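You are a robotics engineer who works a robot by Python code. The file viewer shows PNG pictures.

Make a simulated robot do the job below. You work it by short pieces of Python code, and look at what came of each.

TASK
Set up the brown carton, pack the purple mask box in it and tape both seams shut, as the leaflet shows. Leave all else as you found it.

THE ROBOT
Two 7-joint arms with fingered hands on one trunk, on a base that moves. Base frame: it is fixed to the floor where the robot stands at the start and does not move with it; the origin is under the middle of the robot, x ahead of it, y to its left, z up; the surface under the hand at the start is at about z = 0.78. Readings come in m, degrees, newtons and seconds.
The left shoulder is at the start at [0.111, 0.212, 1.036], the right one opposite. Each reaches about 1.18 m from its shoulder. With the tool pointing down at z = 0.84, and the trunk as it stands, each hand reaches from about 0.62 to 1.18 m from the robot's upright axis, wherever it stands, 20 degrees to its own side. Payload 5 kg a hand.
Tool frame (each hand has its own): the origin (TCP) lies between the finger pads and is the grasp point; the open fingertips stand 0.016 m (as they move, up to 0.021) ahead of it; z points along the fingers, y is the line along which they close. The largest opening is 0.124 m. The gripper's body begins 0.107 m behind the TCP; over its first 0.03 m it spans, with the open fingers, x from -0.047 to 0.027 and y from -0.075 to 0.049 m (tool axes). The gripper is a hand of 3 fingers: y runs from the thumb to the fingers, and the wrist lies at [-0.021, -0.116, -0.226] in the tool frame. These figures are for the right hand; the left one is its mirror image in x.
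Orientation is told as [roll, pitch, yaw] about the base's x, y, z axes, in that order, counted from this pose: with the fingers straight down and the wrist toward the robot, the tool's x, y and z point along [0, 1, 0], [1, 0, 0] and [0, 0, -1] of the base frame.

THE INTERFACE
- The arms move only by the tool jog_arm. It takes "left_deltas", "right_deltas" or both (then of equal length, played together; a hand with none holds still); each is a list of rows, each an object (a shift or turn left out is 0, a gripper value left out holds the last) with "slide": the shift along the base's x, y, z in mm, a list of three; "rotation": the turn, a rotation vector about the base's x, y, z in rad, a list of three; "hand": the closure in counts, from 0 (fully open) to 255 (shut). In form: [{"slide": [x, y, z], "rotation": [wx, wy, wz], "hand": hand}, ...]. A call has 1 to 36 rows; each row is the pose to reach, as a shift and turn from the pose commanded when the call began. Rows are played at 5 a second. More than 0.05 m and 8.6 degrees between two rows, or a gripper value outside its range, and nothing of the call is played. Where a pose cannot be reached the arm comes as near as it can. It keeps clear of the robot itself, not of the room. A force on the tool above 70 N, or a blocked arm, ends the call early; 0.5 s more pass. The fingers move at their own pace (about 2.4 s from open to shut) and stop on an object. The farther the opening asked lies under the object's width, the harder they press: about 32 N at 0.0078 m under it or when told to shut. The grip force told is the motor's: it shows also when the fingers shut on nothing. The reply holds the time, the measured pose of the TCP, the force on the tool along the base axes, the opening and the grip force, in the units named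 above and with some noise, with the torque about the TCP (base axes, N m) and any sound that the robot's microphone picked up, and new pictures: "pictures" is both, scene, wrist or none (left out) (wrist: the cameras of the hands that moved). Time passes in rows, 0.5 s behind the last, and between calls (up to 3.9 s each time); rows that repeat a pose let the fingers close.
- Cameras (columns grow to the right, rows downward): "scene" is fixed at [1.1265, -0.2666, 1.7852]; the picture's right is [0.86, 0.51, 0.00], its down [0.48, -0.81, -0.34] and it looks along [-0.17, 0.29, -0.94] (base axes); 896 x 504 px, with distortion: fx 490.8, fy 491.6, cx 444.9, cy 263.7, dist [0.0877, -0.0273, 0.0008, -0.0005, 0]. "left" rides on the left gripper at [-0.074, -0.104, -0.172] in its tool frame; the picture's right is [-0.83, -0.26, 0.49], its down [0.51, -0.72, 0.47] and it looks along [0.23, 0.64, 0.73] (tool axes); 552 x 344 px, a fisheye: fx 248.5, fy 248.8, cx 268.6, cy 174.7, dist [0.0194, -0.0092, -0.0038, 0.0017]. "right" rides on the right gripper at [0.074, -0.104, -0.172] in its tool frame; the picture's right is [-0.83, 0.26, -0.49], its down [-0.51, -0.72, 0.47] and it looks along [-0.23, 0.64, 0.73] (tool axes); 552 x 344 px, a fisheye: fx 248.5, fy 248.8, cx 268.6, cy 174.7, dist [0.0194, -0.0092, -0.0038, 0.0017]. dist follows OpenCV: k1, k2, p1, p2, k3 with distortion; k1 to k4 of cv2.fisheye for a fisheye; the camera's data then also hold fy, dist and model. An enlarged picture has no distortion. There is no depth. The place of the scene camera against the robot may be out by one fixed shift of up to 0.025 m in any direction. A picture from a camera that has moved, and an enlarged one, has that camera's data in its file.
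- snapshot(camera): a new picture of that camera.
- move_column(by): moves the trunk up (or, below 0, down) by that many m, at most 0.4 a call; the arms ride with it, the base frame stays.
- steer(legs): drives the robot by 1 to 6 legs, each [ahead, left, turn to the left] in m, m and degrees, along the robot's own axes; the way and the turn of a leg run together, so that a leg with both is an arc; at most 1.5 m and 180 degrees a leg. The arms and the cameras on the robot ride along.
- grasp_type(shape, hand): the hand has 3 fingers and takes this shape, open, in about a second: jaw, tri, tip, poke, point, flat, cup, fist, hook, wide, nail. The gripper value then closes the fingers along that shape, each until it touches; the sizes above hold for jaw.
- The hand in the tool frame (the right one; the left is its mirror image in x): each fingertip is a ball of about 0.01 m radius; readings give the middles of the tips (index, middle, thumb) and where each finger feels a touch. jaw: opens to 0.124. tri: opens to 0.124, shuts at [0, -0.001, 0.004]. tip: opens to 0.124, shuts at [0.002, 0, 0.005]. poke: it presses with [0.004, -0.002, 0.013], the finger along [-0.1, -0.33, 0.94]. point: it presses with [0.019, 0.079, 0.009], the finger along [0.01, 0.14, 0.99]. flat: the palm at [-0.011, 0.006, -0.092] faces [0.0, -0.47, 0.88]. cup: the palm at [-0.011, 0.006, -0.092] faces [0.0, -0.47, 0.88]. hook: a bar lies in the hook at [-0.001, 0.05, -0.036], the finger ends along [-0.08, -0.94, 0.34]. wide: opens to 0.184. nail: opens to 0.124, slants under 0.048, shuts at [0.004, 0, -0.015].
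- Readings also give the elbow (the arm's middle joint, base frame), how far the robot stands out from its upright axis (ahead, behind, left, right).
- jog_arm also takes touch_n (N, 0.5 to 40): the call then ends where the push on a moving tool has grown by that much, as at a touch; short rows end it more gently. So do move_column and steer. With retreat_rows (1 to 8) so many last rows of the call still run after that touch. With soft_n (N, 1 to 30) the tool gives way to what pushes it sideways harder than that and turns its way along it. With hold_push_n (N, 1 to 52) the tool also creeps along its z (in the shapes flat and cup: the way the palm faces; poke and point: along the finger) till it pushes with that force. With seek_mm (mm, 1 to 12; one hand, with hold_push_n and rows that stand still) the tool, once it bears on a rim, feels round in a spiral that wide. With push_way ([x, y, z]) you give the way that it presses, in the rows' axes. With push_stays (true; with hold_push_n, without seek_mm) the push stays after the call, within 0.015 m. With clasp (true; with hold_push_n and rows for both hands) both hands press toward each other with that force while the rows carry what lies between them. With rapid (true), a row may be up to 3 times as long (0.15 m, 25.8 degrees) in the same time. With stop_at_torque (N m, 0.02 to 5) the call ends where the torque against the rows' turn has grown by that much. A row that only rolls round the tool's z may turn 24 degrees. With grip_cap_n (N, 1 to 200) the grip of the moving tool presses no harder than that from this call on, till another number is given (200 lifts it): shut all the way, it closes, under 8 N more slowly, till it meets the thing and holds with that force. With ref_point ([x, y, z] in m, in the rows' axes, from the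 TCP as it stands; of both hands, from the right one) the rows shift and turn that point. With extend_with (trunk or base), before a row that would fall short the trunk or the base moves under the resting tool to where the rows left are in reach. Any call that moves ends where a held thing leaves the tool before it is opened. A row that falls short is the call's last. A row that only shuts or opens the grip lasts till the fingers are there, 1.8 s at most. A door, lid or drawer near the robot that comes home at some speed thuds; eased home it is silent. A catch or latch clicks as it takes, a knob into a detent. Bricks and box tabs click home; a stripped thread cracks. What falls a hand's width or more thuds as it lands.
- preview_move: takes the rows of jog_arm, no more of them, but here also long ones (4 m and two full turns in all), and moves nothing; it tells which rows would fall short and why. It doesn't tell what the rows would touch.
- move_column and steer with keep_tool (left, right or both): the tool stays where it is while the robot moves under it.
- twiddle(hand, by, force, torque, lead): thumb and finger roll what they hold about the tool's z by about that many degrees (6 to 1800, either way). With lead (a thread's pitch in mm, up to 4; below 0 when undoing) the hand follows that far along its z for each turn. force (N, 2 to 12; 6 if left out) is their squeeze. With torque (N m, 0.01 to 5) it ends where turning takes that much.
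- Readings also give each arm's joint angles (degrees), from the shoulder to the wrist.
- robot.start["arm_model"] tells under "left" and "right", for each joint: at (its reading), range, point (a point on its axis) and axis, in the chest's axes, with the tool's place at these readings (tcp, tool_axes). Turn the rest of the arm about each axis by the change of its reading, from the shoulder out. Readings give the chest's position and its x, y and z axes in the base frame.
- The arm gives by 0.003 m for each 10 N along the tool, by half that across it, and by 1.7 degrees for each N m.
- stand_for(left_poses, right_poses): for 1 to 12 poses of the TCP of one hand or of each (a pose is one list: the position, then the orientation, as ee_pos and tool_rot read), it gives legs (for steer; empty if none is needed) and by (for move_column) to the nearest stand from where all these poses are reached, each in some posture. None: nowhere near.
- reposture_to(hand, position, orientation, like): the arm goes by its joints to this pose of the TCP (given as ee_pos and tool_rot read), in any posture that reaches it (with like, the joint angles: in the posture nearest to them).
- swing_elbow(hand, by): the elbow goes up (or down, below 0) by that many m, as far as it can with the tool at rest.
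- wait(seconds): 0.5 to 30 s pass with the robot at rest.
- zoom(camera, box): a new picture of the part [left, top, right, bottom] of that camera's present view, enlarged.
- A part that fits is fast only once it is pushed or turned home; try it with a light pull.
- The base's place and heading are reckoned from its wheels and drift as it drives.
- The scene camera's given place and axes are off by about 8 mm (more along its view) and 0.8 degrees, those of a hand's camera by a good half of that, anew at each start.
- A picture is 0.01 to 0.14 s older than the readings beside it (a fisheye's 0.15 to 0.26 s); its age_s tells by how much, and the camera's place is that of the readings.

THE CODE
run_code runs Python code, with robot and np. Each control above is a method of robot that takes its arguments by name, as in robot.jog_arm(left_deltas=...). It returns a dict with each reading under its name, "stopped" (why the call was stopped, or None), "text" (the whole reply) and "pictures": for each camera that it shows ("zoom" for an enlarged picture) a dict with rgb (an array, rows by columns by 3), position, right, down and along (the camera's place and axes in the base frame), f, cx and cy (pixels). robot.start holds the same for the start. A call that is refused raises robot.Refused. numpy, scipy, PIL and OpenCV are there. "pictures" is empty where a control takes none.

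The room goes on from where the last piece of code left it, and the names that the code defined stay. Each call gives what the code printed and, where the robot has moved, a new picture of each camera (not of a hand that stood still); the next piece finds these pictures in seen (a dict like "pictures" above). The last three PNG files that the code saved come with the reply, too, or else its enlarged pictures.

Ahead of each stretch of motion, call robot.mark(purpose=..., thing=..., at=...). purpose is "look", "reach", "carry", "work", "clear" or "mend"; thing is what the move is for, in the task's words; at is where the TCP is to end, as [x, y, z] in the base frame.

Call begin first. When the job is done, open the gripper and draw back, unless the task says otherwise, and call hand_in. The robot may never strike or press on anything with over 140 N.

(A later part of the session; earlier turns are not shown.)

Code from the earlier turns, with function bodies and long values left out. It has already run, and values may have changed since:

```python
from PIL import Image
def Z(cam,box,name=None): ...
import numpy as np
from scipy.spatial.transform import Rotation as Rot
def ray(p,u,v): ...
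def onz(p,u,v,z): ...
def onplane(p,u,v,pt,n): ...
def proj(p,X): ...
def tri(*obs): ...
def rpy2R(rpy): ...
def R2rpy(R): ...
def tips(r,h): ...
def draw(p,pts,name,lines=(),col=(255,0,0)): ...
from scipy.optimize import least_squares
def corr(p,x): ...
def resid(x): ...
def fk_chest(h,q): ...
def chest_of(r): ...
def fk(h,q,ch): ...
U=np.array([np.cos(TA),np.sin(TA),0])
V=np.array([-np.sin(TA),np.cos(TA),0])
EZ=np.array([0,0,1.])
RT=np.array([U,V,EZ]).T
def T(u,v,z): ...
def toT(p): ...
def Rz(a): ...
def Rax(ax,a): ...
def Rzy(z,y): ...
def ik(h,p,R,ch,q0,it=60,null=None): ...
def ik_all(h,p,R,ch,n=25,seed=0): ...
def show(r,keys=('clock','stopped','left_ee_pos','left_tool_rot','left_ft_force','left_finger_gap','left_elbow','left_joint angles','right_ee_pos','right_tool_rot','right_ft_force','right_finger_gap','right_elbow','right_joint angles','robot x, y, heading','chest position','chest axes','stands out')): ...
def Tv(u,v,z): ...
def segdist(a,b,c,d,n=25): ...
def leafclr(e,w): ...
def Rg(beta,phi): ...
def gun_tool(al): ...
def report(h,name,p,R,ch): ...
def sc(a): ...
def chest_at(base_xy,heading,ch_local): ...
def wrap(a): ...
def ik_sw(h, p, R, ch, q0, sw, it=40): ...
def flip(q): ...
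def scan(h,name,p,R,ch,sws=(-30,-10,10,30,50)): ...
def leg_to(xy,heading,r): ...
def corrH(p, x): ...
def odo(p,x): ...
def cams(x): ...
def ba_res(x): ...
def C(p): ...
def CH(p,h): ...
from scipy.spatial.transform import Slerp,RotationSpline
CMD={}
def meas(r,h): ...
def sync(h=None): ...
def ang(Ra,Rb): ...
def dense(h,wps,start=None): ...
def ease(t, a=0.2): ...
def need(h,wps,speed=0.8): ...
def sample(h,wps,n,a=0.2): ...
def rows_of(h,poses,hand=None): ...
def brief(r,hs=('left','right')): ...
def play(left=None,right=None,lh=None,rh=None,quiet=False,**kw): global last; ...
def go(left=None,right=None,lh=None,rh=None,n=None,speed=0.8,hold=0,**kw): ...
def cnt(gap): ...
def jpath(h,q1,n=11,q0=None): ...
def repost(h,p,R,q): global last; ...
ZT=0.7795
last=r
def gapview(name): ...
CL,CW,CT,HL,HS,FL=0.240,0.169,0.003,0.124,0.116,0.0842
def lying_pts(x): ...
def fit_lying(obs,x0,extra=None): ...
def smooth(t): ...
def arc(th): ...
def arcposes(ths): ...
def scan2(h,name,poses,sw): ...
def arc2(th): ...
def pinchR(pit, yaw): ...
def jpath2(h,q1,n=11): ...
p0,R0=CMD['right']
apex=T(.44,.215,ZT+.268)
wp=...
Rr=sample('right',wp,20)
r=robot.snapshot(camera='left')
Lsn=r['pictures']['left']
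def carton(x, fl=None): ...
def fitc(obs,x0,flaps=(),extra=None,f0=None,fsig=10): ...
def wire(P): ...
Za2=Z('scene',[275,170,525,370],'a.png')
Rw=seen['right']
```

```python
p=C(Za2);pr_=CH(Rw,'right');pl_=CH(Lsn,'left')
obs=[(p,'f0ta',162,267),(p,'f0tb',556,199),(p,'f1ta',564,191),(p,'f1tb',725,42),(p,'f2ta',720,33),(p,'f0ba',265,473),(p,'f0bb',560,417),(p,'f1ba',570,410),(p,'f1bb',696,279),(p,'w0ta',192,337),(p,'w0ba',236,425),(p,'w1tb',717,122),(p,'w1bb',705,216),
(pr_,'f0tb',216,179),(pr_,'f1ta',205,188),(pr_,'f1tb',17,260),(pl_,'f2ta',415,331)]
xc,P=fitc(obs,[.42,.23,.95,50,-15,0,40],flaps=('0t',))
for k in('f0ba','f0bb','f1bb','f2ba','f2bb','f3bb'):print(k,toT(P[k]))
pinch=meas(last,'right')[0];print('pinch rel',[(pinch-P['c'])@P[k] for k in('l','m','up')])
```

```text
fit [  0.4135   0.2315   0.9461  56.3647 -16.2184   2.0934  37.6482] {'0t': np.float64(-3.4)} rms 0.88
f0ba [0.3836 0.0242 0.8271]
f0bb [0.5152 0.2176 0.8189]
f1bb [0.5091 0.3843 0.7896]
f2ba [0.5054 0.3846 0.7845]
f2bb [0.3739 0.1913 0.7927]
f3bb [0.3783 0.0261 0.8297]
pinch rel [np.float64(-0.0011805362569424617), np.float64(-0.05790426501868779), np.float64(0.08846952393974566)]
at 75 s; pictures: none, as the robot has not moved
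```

```python
p0,R0=CMD['right'];l_=P['l'].copy();l_[2]=0;l_/=np.linalg.norm(l_);m_=np.cross(EZ,l_)
edge=(P['f2ba']+P['f2bb'])/2
Rlev=Rot.align_vectors([EZ,l_],[P['up'],P['l']])[0].as_rotvec()
drop=edge[2]-ZT-0.0005
poses=[]
n=10
for t in ease(np.arange(1,n+1)/n):
    Rk=Rot.from_rotvec(Rlev*smooth((t-0.1)/0.9)).as_matrix();Rh=Rot.from_rotvec(Rlev*0.8*smooth((t-0.1)/0.9)).as_matrix()
    poses.append((edge+Rk@(p0-edge)-EZ*drop*smooth(t/0.3),Rh@R0))
print(toT(poses[-1][0]))
r=play(None,poses+[poses[-1]]*3)
```

```text
[0.4929 0.1681 1.0148]
t 77.3 stopped None
  right T [0.4916 0.1691 1.0153] rot [20.1, 4.9, -55.1] err mm [-1.3  0.9  0.5] 0.2deg F [-0.2  0.4  2.3] M [ 0.01 -0.01 -0.03] gap 0.0051 grip 32.2 elb [ 0.08 -0.12  1.02] q [  62   27  -38  107   20 -100   86]
  * left_mean force [-0.06, -0.38, -0.2]
  * right_mean force [0.21, 0.55, 1.85]
  * right_touch [[0.0074, 0.0002, 0.0043], [-0.0148, 0.0029, 0.0024], [0.0007, -0.0028, 0.0021]]
  * right joints allow a turn about the tool's z of [80.0, -250.0]
at 77 s; pictures: scene, right
```

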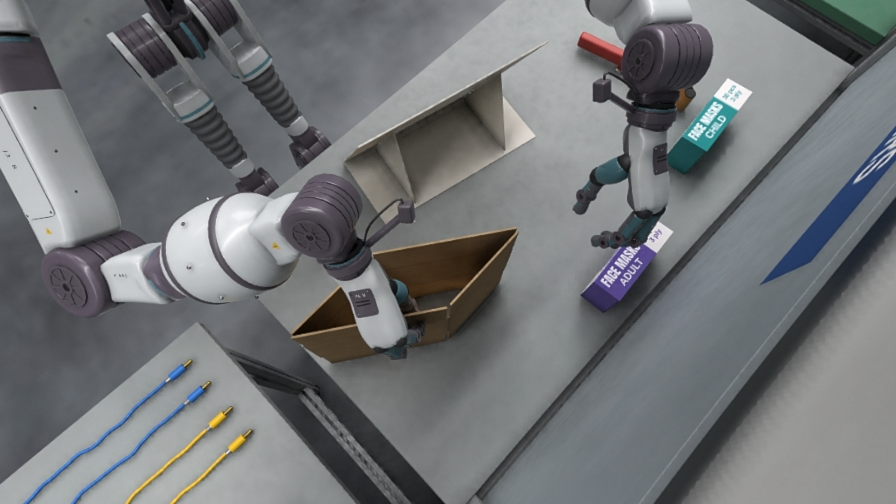

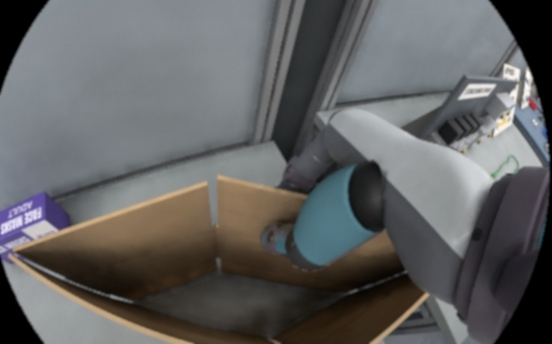

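```python
p0,R0=CMD['right']
dg=Rz(-18)@V;dn=Rz(-18)@U;c0=T(.385,.019,0)
s,c=sc(25);RnR=Rzy(s*dg-c*EZ,dn)
robot.mark(purpose='reach',thing='brown carton',at=[float(x) for x in c0+EZ*.925])
rel=[(p0+EZ*0.001,R0)]*3
mid=Slerp([0,1],Rot.from_matrix([R0,RnR]))
wp=[(p0+EZ*0.085,R0),(c0+dg*0.0+dn*0.02+EZ*1.115,mid(.7).as_matrix()),(c0-dg*0.075+EZ*1.02,RnR)]
Rr=rel+sample('right',wp,14)
r=play(None,Rr,None,cnt(0.04))
Za2=Z('scene',[275,200,535,380],'a.png')
```

```text
t 82.3 stopped None
  right T [ 0.3607 -0.0522  1.0197] rot [25.0, 0.1, -32.4] err mm [-1.1  0.1 -0.3] 0.1deg F [-0.3 -0.9 -0.3] M [ 0.01  0.03 -0.03] gap 0.041 grip 0.1 elb [-0.15 -0.31  1.06] q [ 31  56  -7 122  49 -71  58]
  * right joints allow a turn about the tool's z of [110.0, -220.0]
at 82 s; pictures: scene, right, a.png
```

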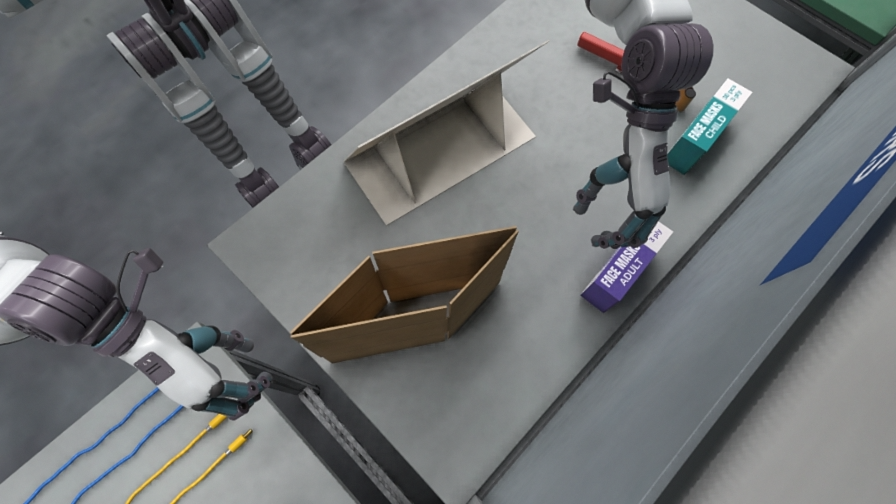

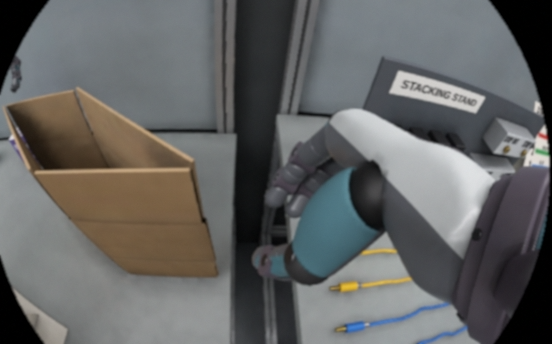

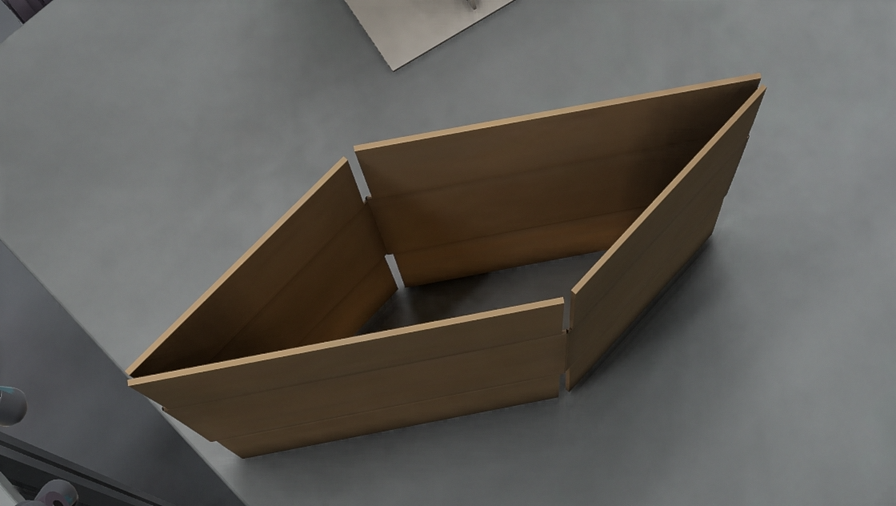

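```python
p=C(Za2);pr_=CH(seen['right'],'right')
obs=[(p,'f0ta',128,383),(p,'f0tb',563,300),(p,'f1ta',574,291),(p,'f1tb',765,88),(p,'f2ta',760,77),(p,'f2tb',355,149),(p,'f3ta',346,159),(p,'f3tb',128,374),(p,'f0ba',243,457),(p,'f0bb',557,396),(p,'f1bb',713,233),(p,'f2bb',406,287),(p,'w0ta',163,409),(p,'w0ba',212,441),
(pr_,'f3ta',33,172),(pr_,'f3tb',191,168),(pr_,'f3bb',216,276),(pr_,'f1tb',6,107),(pr_,'f0tb',78,88)]
xc,P=fitc(obs,[.446,.2,.926,56,0,0,38],flaps=('0t','0b','2b'))
print([toT(c) for c in P['cs']])
```

```text
fit [ 0.4471  0.2027  0.9254 55.66   -0.1895  0.0591 36.456 ] {'0t': np.float64(-1.8), '0b': np.float64(-0.3), '2b': np.float64(0.4)} rms 1.31
[array([0.3825, 0.0192, 0.9258]), array([0.5179, 0.2174, 0.9256]), array([0.5117, 0.3863, 0.9251]), array([0.3763, 0.1881, 0.9253])]
at 82 s; pictures: none, as the robot has not moved
```

```python
cc=P['c'].copy();dg=P['cs'][2]-P['cs'][0];dg[2]=0;d0_=np.linalg.norm(dg);dg/=d0_;dn=np.cross(dg,EZ)
s,c=sc(25)
RnL=Rzy(-s*dg-c*EZ,dn);RnL=Rax(RnL[:,2],-18)@RnL
RnR=Rzy(s*dg-c*EZ,dn);RnR=Rax(RnR[:,2],18)@RnR
nL=np.array([-0.004,0,0.004]);nR=np.array([0.004,0,0.004])
print(RT.T@RnL@[-0.008,0.024,0.002],RT.T@RnR@[0.008,0.024,0.002],RT.T@dn)
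def nest(hd): return (cc+dg*hd-RnL@nL,RnL),(cc-dg*hd-RnR@nR,RnR)
a,b=nest(d0_/2+0.025)
a2,b2=nest(d0_/2+0.06)
r=go(left=[(a2[0]+EZ*.03,RnL),a],right=[(b2[0]+EZ*.03,RnR),b],lh=248,rh=248,n=10)
print(r['left_fingertips'],r['right_fingertips'])
print([np.round([(x-cc)@dg,(x-cc)@dn,x[2]],4) for h in('left','right') for x in tips(r,h)])
```

```text
[ 0.0235 -0.0094 -0.0017] [ 0.0242 -0.0074 -0.0017] [ 0.9433 -0.3319  0.    ]
t 85.4 stopped None
  left T [0.5186 0.4189 0.9279] rot [-24.1, 7.5, -17.4] err mm [-1.9  3.8  0.4] 0.2deg F [ 0.2  0.3 -0.3] M [ 0.01 -0.03  0.  ] gap 0.0032 grip 0.0 elb [0.13 0.81 1.3 ] q [ 108   45 -110   91   76  -33   62]
  right T [ 0.3719 -0.0093  0.9292] rot [23.9, 7.5, -49.9] err mm [ 0.6 -0.5  1.7] 0.2deg F [-0.7 -0.5 -0.3] M [-0.01  0.02 -0.01] gap 0.002 grip 0.0 elb [-0.13 -0.26  0.99] q [ 32  45 -16 120  31 -82  76]
  * left joints allow a turn about the tool's z of [10.0, -160.0]
  * right joints allow a turn about the tool's z of [90.0, -240.0]
[[-0.0092, 0.0115, 0.0051], [0.0162, 0.0126, 0.0047], [0.0, -0.0113, 0.003]] [[0.0091, 0.0109, 0.0061], [-0.0158, 0.0106, 0.0052], [-0.0006, -0.0123, 0.0035]]
[array([0.2207, 0.0095, 0.9255]), array([0.2431, 0.0027, 0.9154]), array([ 0.2232, -0.015 ,  0.9267]), array([-0.2176,  0.0126,  0.9259]), array([-0.2394,  0.0047,  0.9168]), array([-0.2206, -0.0124,  0.9274])]
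at 85 s; pictures: scene, right, left
```

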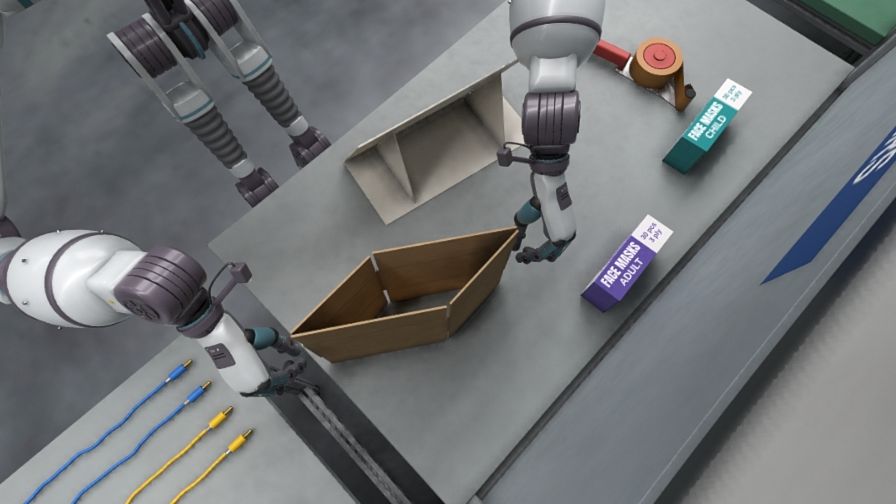

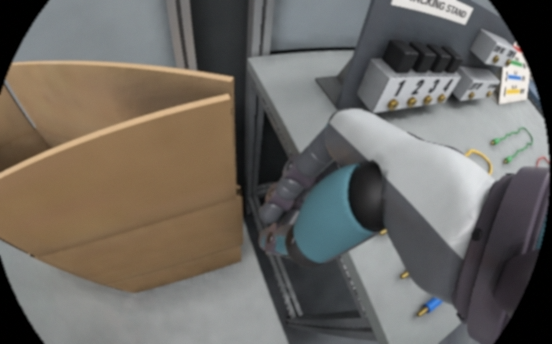

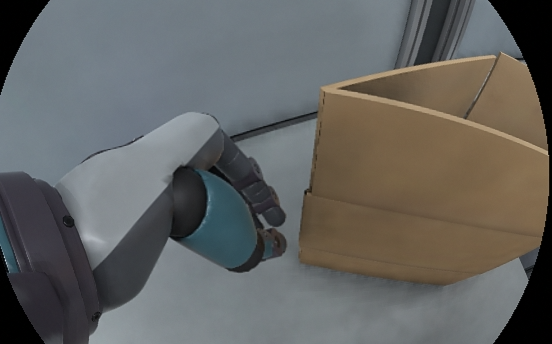

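```python
pl_=CH(seen['left'],'left');pr_=CH(seen['right'],'right')
draw(pl_,tips(last,'left'),'a.png',wire(P));draw(pr_,tips(last,'right'),'b.png',wire(P))
for nm,o in(('f2ta',[(p,760,77),(pl_,324,90)]),('f3tb',[(p,128,374),(pr_,228,97)]),('f0ta',[(p,128,383),(pr_,233,79)])):
    X,e=tri(*o);print(nm,(X-P[nm])@dg,(X-P[nm])@dn,(X-P[nm])[2],e)
```

```text
f2ta 0.00027811115723183936 -0.0004374092972406601 0.0008609298191313286 [0.0003 0.0003]
f3tb 0.0009281066103528765 0.0007971305783764303 -0.00018491084044347517 [0.0008 0.0008]
f0ta 0.00018138223514895866 -0.0005525435256433993 0.0002893663647376421 [0.0005 0.0005]
at 85 s; pictures: a.png, b.png
```

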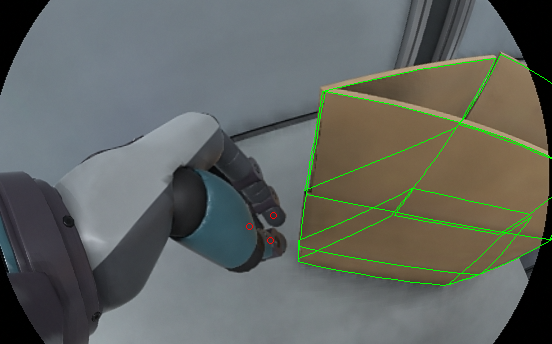

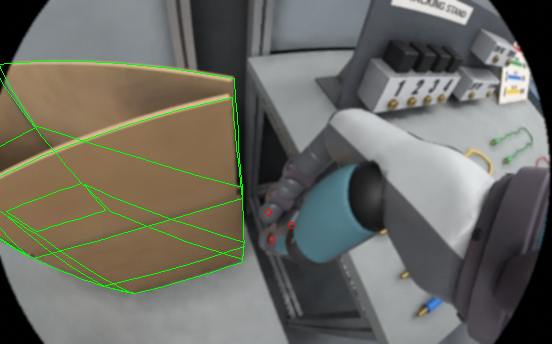

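```python
CMD['left']=(CMD['left'][0]+Tv(-0.0016,0.003,0),CMD['left'][1])
def dia(th):return np.sqrt(CL**2+CW**2+2*CL*CW*np.cos(np.radians(th)))
def sq(hd,n,hold=3,**kw):
    a,b=nest(hd);r=go(left=[a],right=[b],n=n,hold=hold,**kw)
    fl_,fr_=np.array(r.get('left_mean force',r['left_ft_force'])),np.array(r.get('right_mean force',r['right_ft_force']));print('squeeze N',round(fl_@dg,2),round(-fr_@dg,2));return r
robot.mark(purpose='work',thing='brown carton',at=[float(x) for x in nest(0.086)[1][0]])
r=sq(dia(90)/2+0.005,12,touch_n=14)
Image.fromarray(robot.snapshot(camera='scene')['pictures']['scene']['rgb']).save('a.png')
if not r['stopped'] and r.get('left_touch') and r.get('right_touch'):
    r=sq(dia(140)/2+0.008,12,touch_n=8)
```

```text
t 89.6 stopped None
  left T [0.499  0.3504 0.9277] rot [-24.1, 7.5, -17.5] err mm [ 1.  -0.7  0.2] 0.3deg F [ 0.3  1.7 -0.6] M [-0.02  0.01  0.  ] gap 0.0032 grip 1.4 elb [0.15 0.79 1.3 ] q [ 108   41 -111   95   67  -35   75]
  right T [0.3943 0.0558 0.9269] rot [23.9, 7.5, -49.9] err mm [ 0.5  0.7 -0.6] 0.2deg F [-1.  -2.2 -0.4] M [ 0.03 -0.03  0.02] gap 0.0031 grip 0.0 elb [-0.08 -0.21  0.97] q [ 38  39 -22 119  25 -86  78]
  * left_mean force [1.15, 1.54, 0.1]
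  * left_touch [[-0.014, 0.0033, 0.0075], None, [-0.0072, -0.0066, 0.0057]]
  * right_mean force [-1.46, -2.1, 0.41]
  * right_touch [[0.0109, 0.0033, 0.0076], None, [0.0091, -0.0098, 0.0073]]
  * left joints allow a turn about the tool's z of [20.0, -150.0]
  * right joints allow a turn about the tool's z of [90.0, -240.0]
squeeze N 1.92 2.56
t 93.1 stopped stopped in row 12 (left hand): the force on the tool changed by as much as was asked; the commanded pose now lies on the row's line, as far along as the tool got
  left T [0.4818 0.3012 0.9286] rot [-23.8, 7.3, -16.7] err mm [0. 0. 0.] 0.6deg F [3.2 6.4 0.1] M [ 0.03 -0.03  0.1 ] gap 0.0023 grip 0.0 elb [0.17 0.76 1.29] q [ 106   38 -109   98   60  -39   84]
  right T [0.4112 0.1075 0.9285] rot [23.8, 7.5, -49.8] err mm [0. 0. 0.] 0.3deg F [-3.2 -6.2 -0.7] M [-0.1   0.04  0.12] gap 0.0039 grip 0.0 elb [-0.05 -0.17  0.96] q [ 42  33 -27 117  21 -89  79]
  * left_touch [[-0.0133, 0.0131, 0.0168], None, None]
  * right_touch [None, None, [0.0041, -0.0167, 0.0158]]
  * left joints allow a turn about the tool's z of [20.0, -140.0]
  * right joints allow a turn about the tool's z of [80.0, -250.0]
  * stopped in row 12 (left hand) the force on the tool changed by as much as was asked; the commanded pose now lies on the row's line, as far along as the tool got
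squeeze N 7.1 6.88
at 93 s; pictures: scene, right, left, a.png
```

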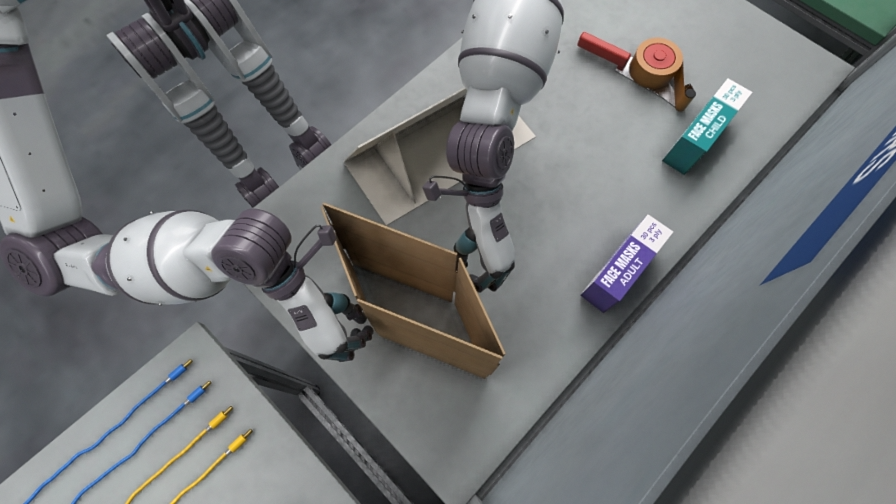

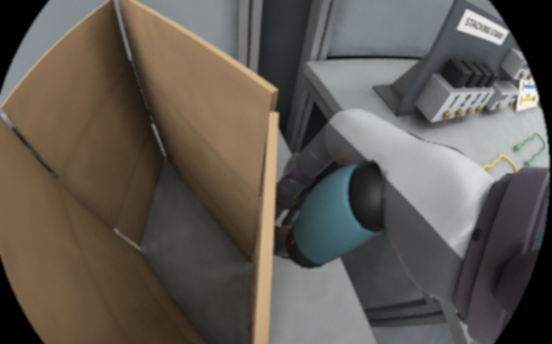

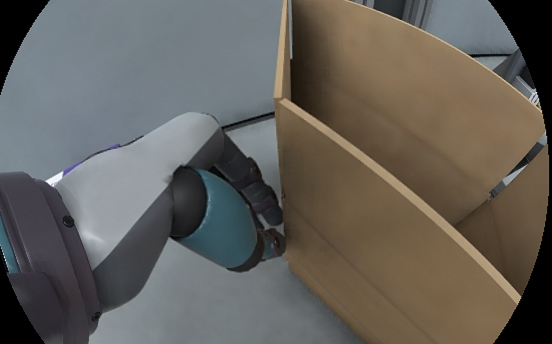

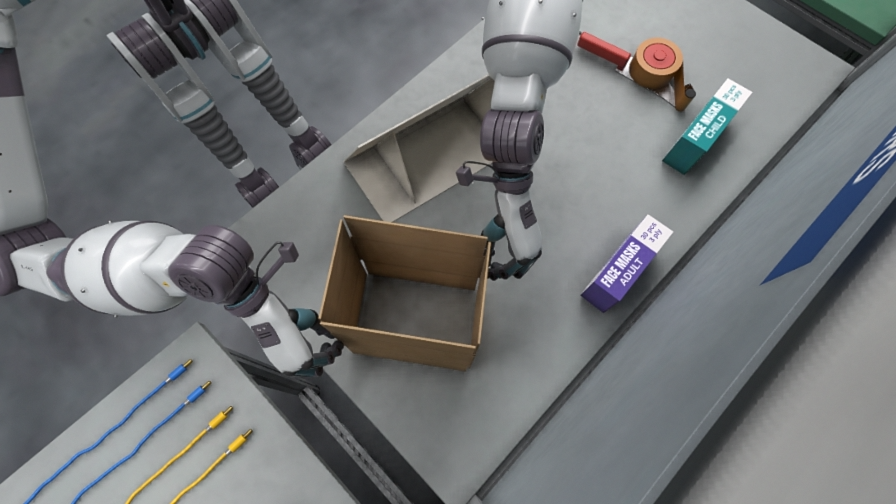

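```python
p=C(seen['scene'])
xc2,P2=fitc([(p,'f2tb',325,205),(p,'f2ta',457,253),(p,'f1ta',503,354),(p,'f0ta',358,301),(p,'f0bb',487,377)],[.447,.203,.9254,28,0,0,130],extra=lambda x,P:[(x[2]-.9254)/.001,x[4]/.3,x[5]/.3])
r=sq(dia(90)/2+0.005,10,hold=5)
Za2=Z('scene',[290,195,530,385],'a.png')
```

```text
fit [  0.4439   0.2066   0.9251  23.3164   0.1692  -0.2212 133.305 ] {} rms 0.84
t 96.3 stopped None
  left T [0.4975 0.3466 0.9249] rot [-23.8, 7.4, -17.1] err mm [-0.5 -4.5 -2.6] 0.2deg F [-0.5  0.2 -0.2] M [0.02 0.01 0.  ] gap 0.0027 grip 0.0 elb [0.15 0.78 1.3 ] q [ 107   41 -110   95   66  -36   76]
  right T [0.394  0.0571 0.9263] rot [24.0, 7.5, -50.0] err mm [ 0.2  2.  -1.2] 0.1deg F [-0.3 -0.2 -0.3] M [0.03 0.03 0.02] gap 0.005 grip 0.1 elb [-0.08 -0.21  0.96] q [ 38  38 -22 119  25 -87  78]
  * left_mean force [0.03, -0.05, 0.18]
  * right_mean force [-0.1, -0.12, -0.01]
  * left joints allow a turn about the tool's z of [20.0, -150.0]
  * right joints allow a turn about the tool's z of [90.0, -250.0]
squeeze N -0.02 0.16
at 96 s; pictures: scene, right, left, a.png
```

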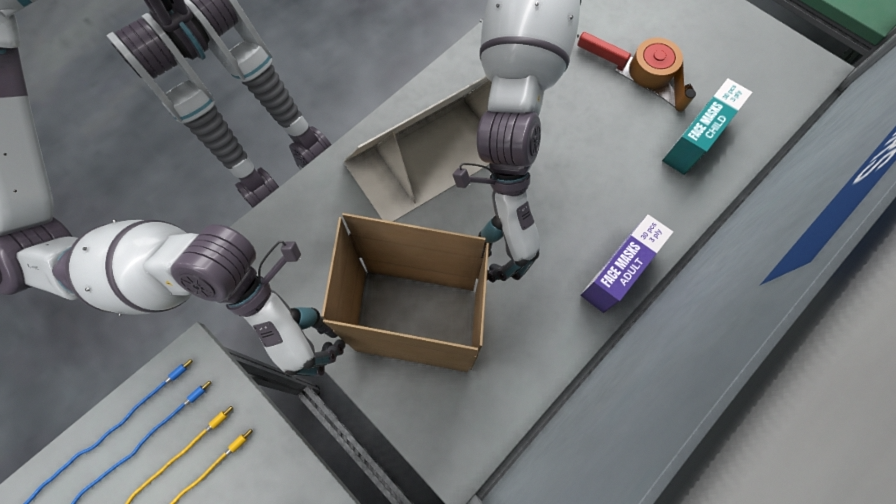

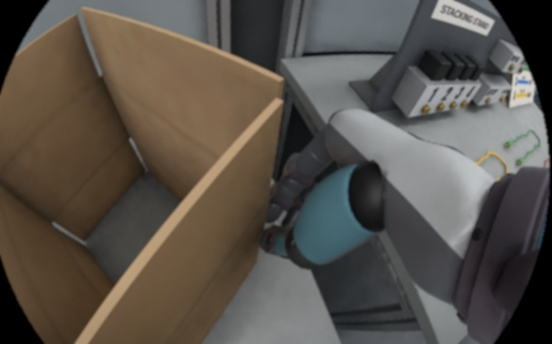

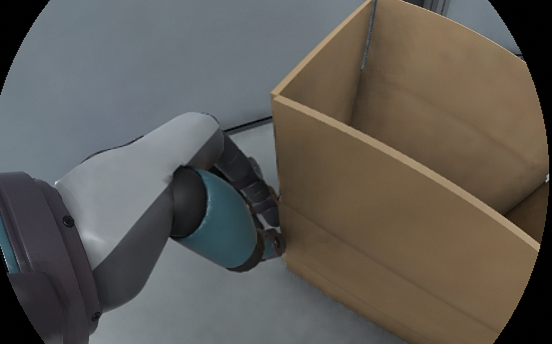

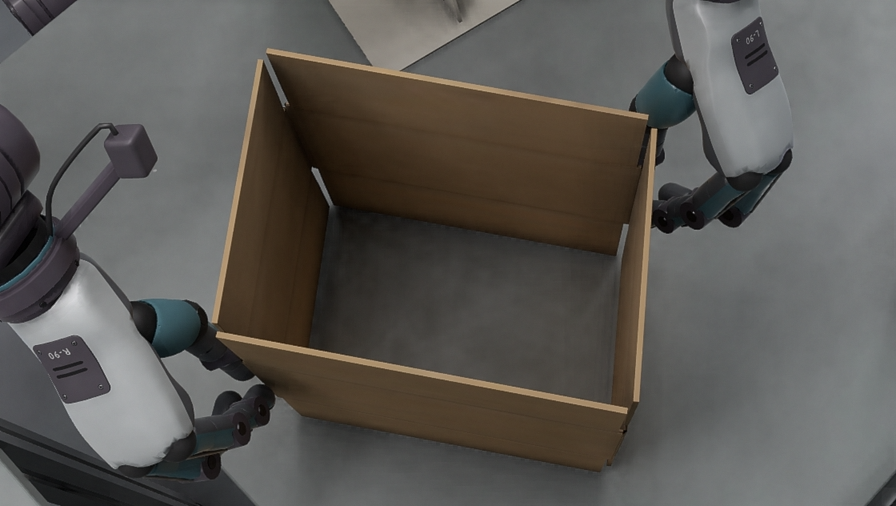

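```python
p=C(Za2);pl_=CH(seen['left'],'left');pr_=CH(seen['right'],'right')
obs=[(p,'f0ta',217,335),(p,'f0tb',627,410),(p,'f1ta',636,403),(p,'f1tb',654,129),(p,'f2ta',647,117),(p,'f2tb',267,51),(p,'f3ta',260,61),(p,'f3tb',215,323),(p,'f0ba',301,415),(p,'f0bb',601,470),(p,'f2bb',335,205),(p,'f2ba',616,255),
(pl_,'f2ta',276,97),(pr_,'f0tb',82,10),(pr_,'f0ta',281,77),(pr_,'f3tb',279,100)]
xc,P=fitc(obs,[.446,.2,.926,36,0,0,90],flaps=('0t','1t','2t','3t','0b','2b'),fsig=3)
print([toT(c) for c in P['cs']])
```

```text
fit [ 0.4432  0.2033  0.9244 33.9144  0.1195  0.2687 95.7684] {'0t': np.float64(-1.6), '1t': np.float64(0.3), '2t': np.float64(-0.6), '3t': np.float64(0.4), '0b': np.float64(-1.4), '2b': np.float64(1.3)} rms 1.09
[array([0.3976, 0.0713, 0.9247]), array([0.5968, 0.2052, 0.9236]), array([0.4889, 0.3353, 0.924 ]), array([0.2897, 0.2014, 0.9251])]
at 96 s; pictures: none, as the robot has not moved
```

```python
CMD['left']=(CMD['left'][0]+Tv(-0.0005,-0.0045,-0.0026),CMD['left'][1]);CMD['right']=(CMD['right'][0]+Tv(0.0002,0.002,-0.0012),CMD['right'][1])
# sphere model of the nearly shut jaw (right hand; the left is its mirror in x)
SPH=np.array([[.0085,.011,.005,.010],[.009,.029,-.005,.0105],[.012,.043,-.03,.012],[-.016,.011,.005,.010],[-.016,.030,-.005,.0105],[-.018,.043,-.033,.012],[0,-.012,.003,.011],[0,-.03,-.018,.012],[0,-.046,-.055,.019]])
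def sph(h,R):
    c=SPH[:,:3]*([1,1,1] if h=='right' else[-1,1,1]);return c@R.T,SPH[:,3]
def flapframe(P,i,nm='t'):
    a,b=P['cs'][i],P['cs'][(i+1)%4];d=(b-a)/np.linalg.norm(b-a);d[2]=0;no=np.cross(d,EZ);H=HL if i%2==0 else HS
    hinge=(a+b)/2+EZ*H/2;return hinge,d,no
def flap_pose(h,R,hinge,no,phi,lev,along=np.zeros(3)):
    f=np.radians(phi);fd=EZ*np.cos(f)-no*np.sin(f);fo=no*np.cos(f)+EZ*np.sin(f)
    c,rad=sph(h,R);ref=c[0]   # index tip sits at the lever
    s=(c-ref)@fd+lev;hgt=(c-ref)@fo
    over=np.clip(s-FL,0,None);need_=np.where(over<rad,np.sqrt(np.clip(rad**2-over**2,0,None))-hgt,-1)
    k=np.argmax(need_)
    return hinge+along+lev*fd+(CT+need_[k])*fo-ref,k
def sideR(h,inward,rho,yawoff=0):
    # index side leads along 'inward', hand leaning back by rho
    s,c=sc(rho);y=np.cross(inward,EZ) if h=='right' else np.cross(EZ,inward)
    return Rz(yawoff)@Rzy(s*inward-c*EZ,y)
h3,d3,n3=flapframe(P,3);h1,d1_,n1=flapframe(P,1)
RsR=sideR('right',-n3,22,15);RsL=sideR('left',-n1,18,25)
for h,R,hg,no in(('right',RsR,h3,n3),('left',RsL,h1,n1)):
    print(h,R2rpy(R),[flap_pose(h,R,hg,no,f,.07-.01*np.radians(f))[1] for f in(0,20,45,70,90,110,135)])
    for sw in((-40,-10) if h=='right' else(10,25)):scan2(h,'short',[(flap_pose(h,R,hg,no,f,.07-.01*np.radians(f))[0],R) for f in(-10,45,90,135)],sw)
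```

```text
right [ 21.9999   0.     -49.6172] [np.int64(1), np.int64(0), np.int64(0), np.int64(3), np.int64(3), np.int64(3), np.int64(3)]
right short sw -40
    [  49   42  -32  138 -156  106  -90] flip [  24 -106   90] elbow [-0.03 -0.23  1.02] wrist [0.15 0.1  1.25]
    [  55   37  -39  131 -159  104  -89] flip [  21 -104   91] elbow [ 0.01 -0.2   1.02] wrist [0.2  0.14 1.24]
    [  54   36  -42  127 -162  101  -88] flip [  18 -101   92] elbow [ 0.01 -0.19  1.01] wrist [0.22 0.15 1.21]
    [  52   36  -43  126 -164   98  -88] flip [ 16 -98  92] elbow [-0.   -0.19  1.  ] wrist [0.22 0.15 1.18]
right short sw -10
    [  83   59  -71  138 -144   91  -65] flip [ 36 -91 115] elbow [ 0.01 -0.32  1.21] wrist [0.15 0.1  1.25]
    [  87   52  -76  130 -145   91  -64] flip [ 35 -91 116] elbow [ 0.06 -0.28  1.2 ] wrist [0.2  0.14 1.24]
    [  85   49  -78  127 -148   89  -63] flip [ 32 -89 117] elbow [ 0.07 -0.27  1.19] wrist [0.22 0.15 1.21]
    [  83   49  -79  126 -151   87  -63] flip [ 29 -87 117] elbow [ 0.07 -0.26  1.17] wrist [0.22 0.15 1.18]
left [-17.9999   0.     -39.6172] [np.int64(7), np.int64(6), np.int64(6), np.int64(6), np.int64(3), np.int64(3), np.int64(4)]
left short sw 10
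    [ 112   35 -103   83   93  -39   30] flip [ -87   39 -150] elbow [0.18 0.74 1.33] wrist [0.5  0.44 1.26]
    [ 112   35 -103   92   82  -39   44] flip [ -98   39 -136] elbow [0.18 0.74 1.33] wrist [0.45 0.39 1.25]
    [ 110   34 -104   94   76  -38   49] flip [-104   38 -131] elbow [0.18 0.74 1.31] wrist [0.43 0.38 1.21]
    [ 107   34 -104   93   74  -36   50] flip [-106   36 -130] elbow [0.19 0.73 1.3 ] wrist [0.43 0.38 1.18]
left short sw 25
    [ 123   31 -120   83  106  -29   27] flip [ -74   29 -153] elbow [0.19 0.72 1.4 ] wrist [0.5  0.44 1.26]
    [ 123   31 -120   92   91  -28   45] flip [ -89   28 -135] elbow [0.19 0.71 1.41] wrist [0.45 0.39 1.25]
    [ 121   30 -121   94   83  -26   53] flip [ -97   26 -127] elbow [0.19 0.71 1.39] wrist [0.43 0.38 1.21]
    [ 119   29 -121   93   79  -25   55] flip [-101   25 -125] elbow [0.2  0.71 1.37] wrist [0.43 0.38 1.18]
at 96 s; pictures: none, as the robot has not moved
```

```python
def lev(f):return .071-.01*np.radians(max(f,0))
def fp(h,R,hg,no,f,al=np.zeros(3)):return (flap_pose(h,R,hg,no,f,lev(f),al)[0],R)
sR=fp('right',RsR,h3,n3,-8);sL=fp('left',RsL,h1,n1,-8)
robot.mark(purpose='reach',thing='brown carton',at=[float(x) for x in sR[0]])
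pr0,Rr0=CMD['right'];pl0,Rl0=CMD['left']
r=go(left=[(pl0+n1*.03+dg*.012+EZ*.03,Slerp([0,1],Rot.from_matrix([Rl0,RsL]))(.3).as_matrix()),(sL[0]+n1*.015-d1_*-.025-EZ*.02,RsL),sL],
     right=[(pr0+n3*.03-dg*.012+EZ*.03,Slerp([0,1],Rot.from_matrix([Rr0,RsR]))(.3).as_matrix()),(sR[0]+n3*.015+d3*.025-EZ*.02,RsR),sR],n=10)
Image.fromarray(robot.snapshot(camera='scene')['pictures']['scene']['rgb']).save('a.png')
if not r['stopped']:
    robot.mark(purpose='work',thing='brown carton',at=[float(x) for x in fp('right',RsR,h3,n3,130)[0]])
    n=14;fs=-8+98*ease(np.arange(1,n+1)/n,.1)
    r=play([fp('left',RsL,h1,n1,f) for f in fs],[fp('right',RsR,h3,n3,f) for f in fs],touch_n=8)
```

```text
t 98.7 stopped None
  left T [0.5577 0.3035 1.0532] rot [-18.0, -0.1, -39.6] err mm [-2.1  0.9  1.7] 0.1deg F [-0.2  0.6  0.3] M [ 0.03 -0.    0.04] gap 0.0027 grip 0.0 elb [0.18 0.74 1.34] q [ 113   35 -104   84   93  -38   31]
  right T [0.3103 0.1146 1.0532] rot [22.1, 0.0, -49.7] err mm [ 1.3 -3.5  0.8] 0.1deg F [0.1 0.4 0.4] M [ 0.01  0.01 -0.02] gap 0.005 grip 0.1 elb [-0.04 -0.2   0.98] q [  46   36  -27  138   20 -108   84]
  * left joints allow a turn about the tool's z of [110.0, -160.0]
  * right joints allow a turn about the tool's z of [10.0, -280.0]
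t 103.4 stopped stopped in row 12 (left hand): the force on the tool changed by as much as was asked; the commanded pose now lies on the row's line, as far along as the tool got
  left T [0.4961 0.2531 1.023 ] rot [-18.1, 0.0, -39.6] err mm [0. 0. 0.] 0.1deg F [0.1 0.  2.3] M [0.03 0.04 0.  ] gap 0.0022 grip 0.0 elb [0.18 0.73 1.35] q [ 114   34 -109   94   80  -35   49]
  right T [0.3686 0.1658 1.0216] rot [22.2, 0.0, -49.8] err mm [0. 0. 0.] 0.3deg F [ 0.7 -1.7  3.9] M [ 0.02 -0.06 -0.01] gap 0.0053 grip 0.1 elb [-0.   -0.15  0.97] q [  50   30  -34  128   14 -104   84]
  * left_touch [None, None, [-0.0054, -0.0184, 0.0173]]
  * right_touch [[0.0104, 0.0141, 0.016], None, None]
  * left joints allow a turn about the tool's z of [180.0, -160.0]
  * right joints allow a turn about the tool's z of [60.0, -270.0]
  * stopped in row 12 (left hand) the force on the tool changed by as much as was asked; the commanded pose now lies on the row's line, as far along as the tool got
at 103 s; pictures: scene, right, left, a.png
```

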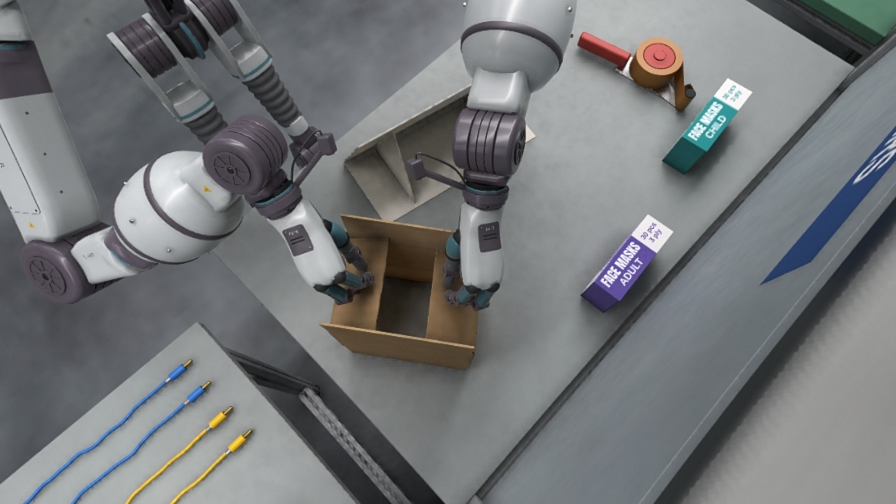

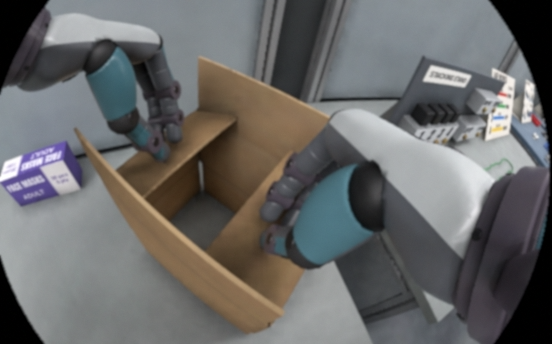

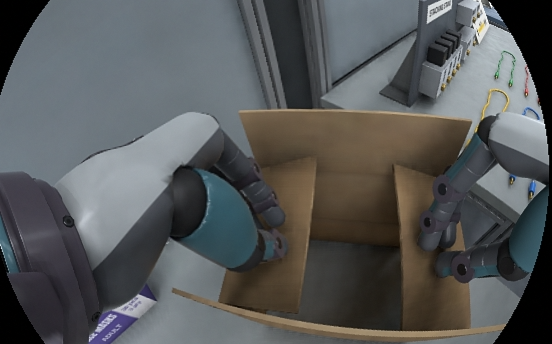

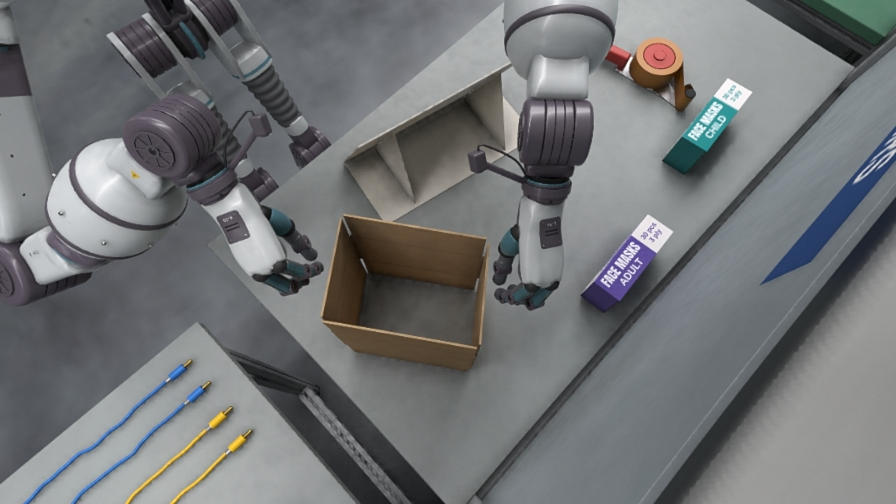

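```python
Za2=Z('scene',[305,200,505,375],'a.png')
b=Z('left',[280,100,480,300],'b.png')
```

```text
at 103 s; pictures: a.png, b.png
```

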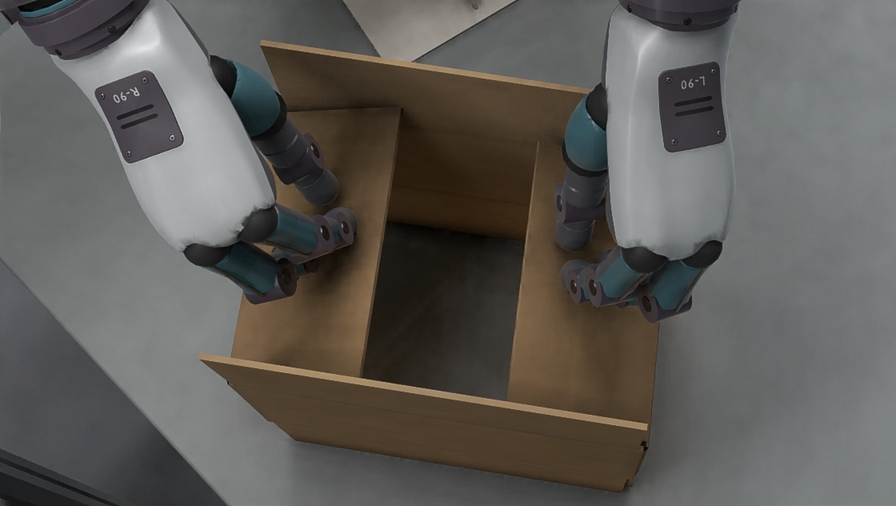

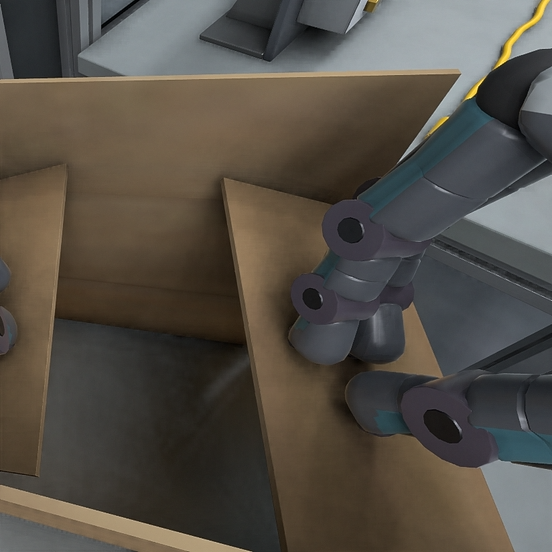

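```python
n=9;fs=list(68+62*ease(np.arange(1,n+1)/n,.1))+[130]*2
r=play([fp('left',RsL,h1,n1,f) for f in fs],[fp('right',RsR,h3,n3,f) for f in fs],touch_n=9)
```

```text
t 104.8 stopped stopped in row 4 (left hand): the force on the tool changed by as much as was asked; the commanded pose now lies on the row's line, as far along as the tool got
  left T [0.4981 0.25   1.0144] rot [-18.0, -0.1, -39.6] err mm [0. 0. 0.] 0.1deg F [-0.4  1.9  2.5] M [ 0.04  0.06 -0.02] gap 0.0032 grip 0.1 elb [0.19 0.73 1.34] q [ 113   33 -108   93   79  -35   49]
  right T [0.369  0.1682 1.017 ] rot [22.0, -0.1, -49.7] err mm [0. 0. 0.] 0.1deg F [-0.5 -2.1  3.4] M [-0.1   0.05 -0.04] gap 0.0043 grip 0.0 elb [ 0.   -0.15  0.97] q [  49   30  -34  128   14 -104   83]
  * left_touch [None, None, [-0.0044, -0.0163, 0.0161]]
  * right_touch [None, [-0.0214, 0.0057, 0.0133], None]
  * left joints allow a turn about the tool's z of [170.0, -160.0]
  * right joints allow a turn about the tool's z of [60.0, -270.0]
  * stopped in row 4 (left hand) the force on the tool changed by as much as was asked; the commanded pose now lies on the row's line, as far along as the tool got
at 105 s; pictures: scene, right, left
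```

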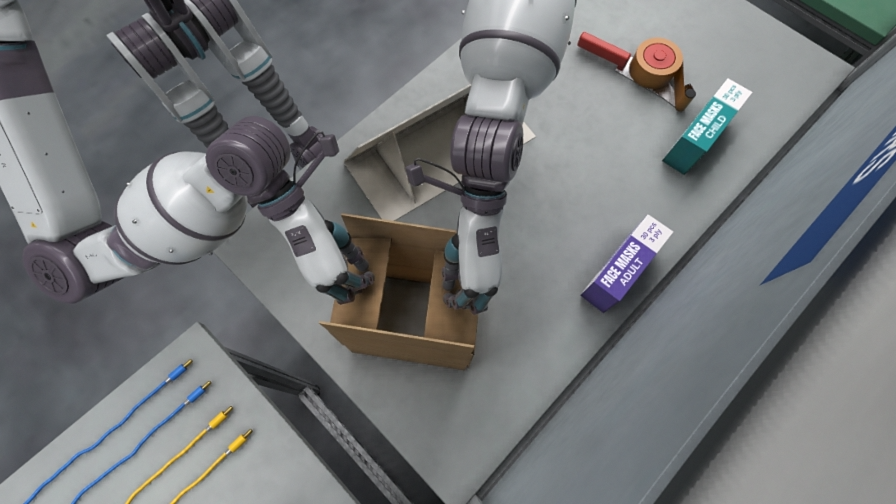

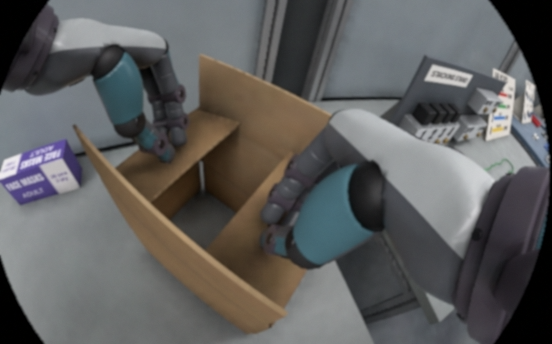

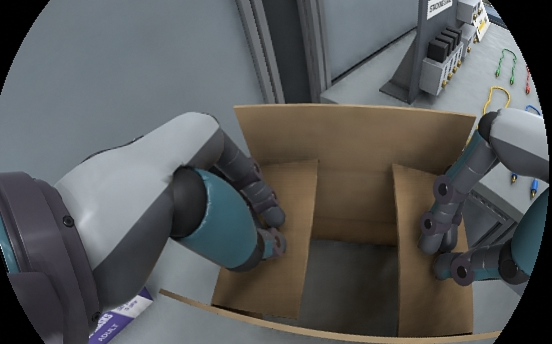

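```python
n=8;fs=list(77+53*ease(np.arange(1,n+1)/n,.1))+[130]*2
r=play([fp('left',RsL,h1,n1,f) for f in fs],[fp('right',RsR,h3,n3,f) for f in fs],touch_n=18)
```

```text
t 107.5 stopped None
  left T [0.491  0.2461 0.9792] rot [-18.1, -0.3, -39.6] err mm [-1.4 -0.6  1.4] 0.3deg F [-2.6 -0.3  4.7] M [ 0.03 -0.07  0.02] gap 0.0044 grip 0.1 elb [0.19 0.73 1.32] q [ 111   33 -109   93   75  -33   52]
  right T [0.3743 0.1744 0.9778] rot [22.1, -0.1, -49.5] err mm [-0.1  2.  -1.7] 0.2deg F [2.6 0.2 1.9] M [-0.04 -0.05  0.06] gap 0.006 grip 0.0 elb [-0.02 -0.15  0.96] q [ 46  30 -35 125  11 -99  84]
  * left_mean force [-1.54, -0.78, 4.97]
  * left_touch [None, [0.0213, 0.0173, 0.0122], None]
  * right_mean force [2.17, -0.18, 3.32]
  * right_touch [None, [-0.0207, 0.0105, 0.0164], None]
  * left joints allow a turn about the tool's z of [10.0, -160.0]
  * right joints allow a turn about the tool's z of [20.0, -270.0]
at 108 s; pictures: scene, right, left
```

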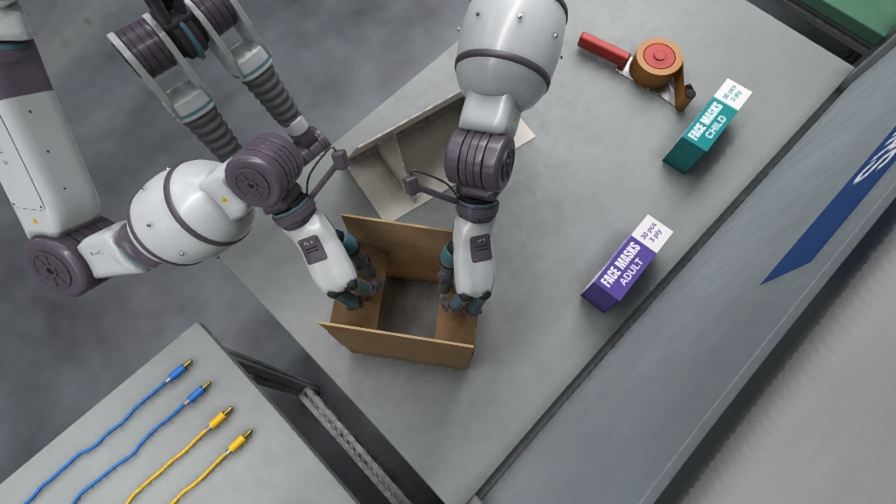

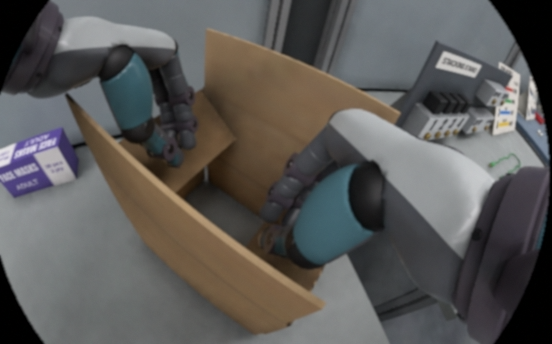

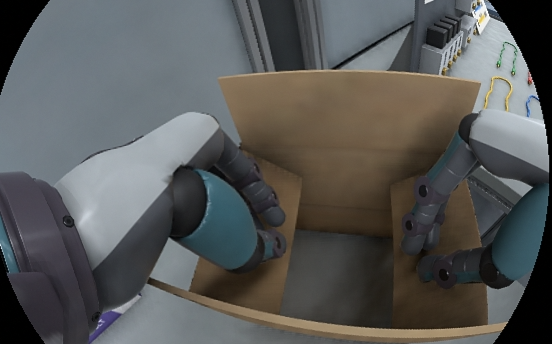

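```python
pl_=CH(seen['left'],'left');pr_=CH(seen['right'],'right');p=C(seen['scene'])
obs=[(p,'f0ta',321,323),(p,'f0tb',473,347),(p,'f2tb',342,216),(pl_,'f0tb',219,75),(pl_,'f0ta',481,81),(pr_,'f0tb',207,31),(pr_,'f2ta',68,96),(pr_,'f2tb',324,308),(pl_,'f1ta',301,179),(pr_,'f1ta',235,140),(pl_,'f3tb',391,182),(p,'f0bb',466,367),(p,'f0ba',352,352)]
xc,P_=fitc(obs,xc,flaps=('0t','2t','1t','3t'),f0={'1t':125,'3t':125},fsig=10,extra=lambda x,P:[(x[2]-.925)/.001,x[4]/.5,x[5]/.5])
n=5;fs=list(130-55*ease(np.arange(1,n+1)/n,.2))
r=play([fp('left',RsL,h1,n1,f) for f in fs],[fp('right',RsR,h3,n3,f) for f in fs])
b=Z('left',[280,100,480,300],'b.png');Lz=b
```

```text
fit [ 0.4399  0.201   0.9241 35.427  -0.6848  0.2885 91.8725] {'0t': np.float64(-4.4), '2t': np.float64(0.6), '1t': np.float64(131.3), '3t': np.float64(123.6)} rms 1.12
t 109.7 stopped None
  left T [0.4969 0.2506 1.0122] rot [-18.1, -0.2, -39.6] err mm [-0.1  0.1 -1.4] 0.2deg F [1.4 0.3 1.4] M [-0.02  0.   -0.01] gap 0.0047 grip 0.0 elb [0.19 0.73 1.34] q [ 112   34 -108   93   78  -35   49]
  right T [0.3687 0.1688 1.0139] rot [22.0, 0.0, -49.7] err mm [-0.1  1.  -1.1] 0.1deg F [-0.9  0.5  2.4] M [-0.01 -0.    0.02] gap 0.0056 grip 0.1 elb [-0.   -0.14  0.97] q [  49   30  -34  128   13 -104   83]
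  * left_touch [None, [0.0221, 0.0078, 0.0157], [0.0029, -0.0156, 0.0159]]
  * right_touch [None, [-0.021, 0.0065, 0.0144], None]
  * left joints allow a turn about the tool's z of [170.0, -160.0]
  * right joints allow a turn about the tool's z of [60.0, -270.0]
at 110 s; pictures: scene, right, left, b.png
```

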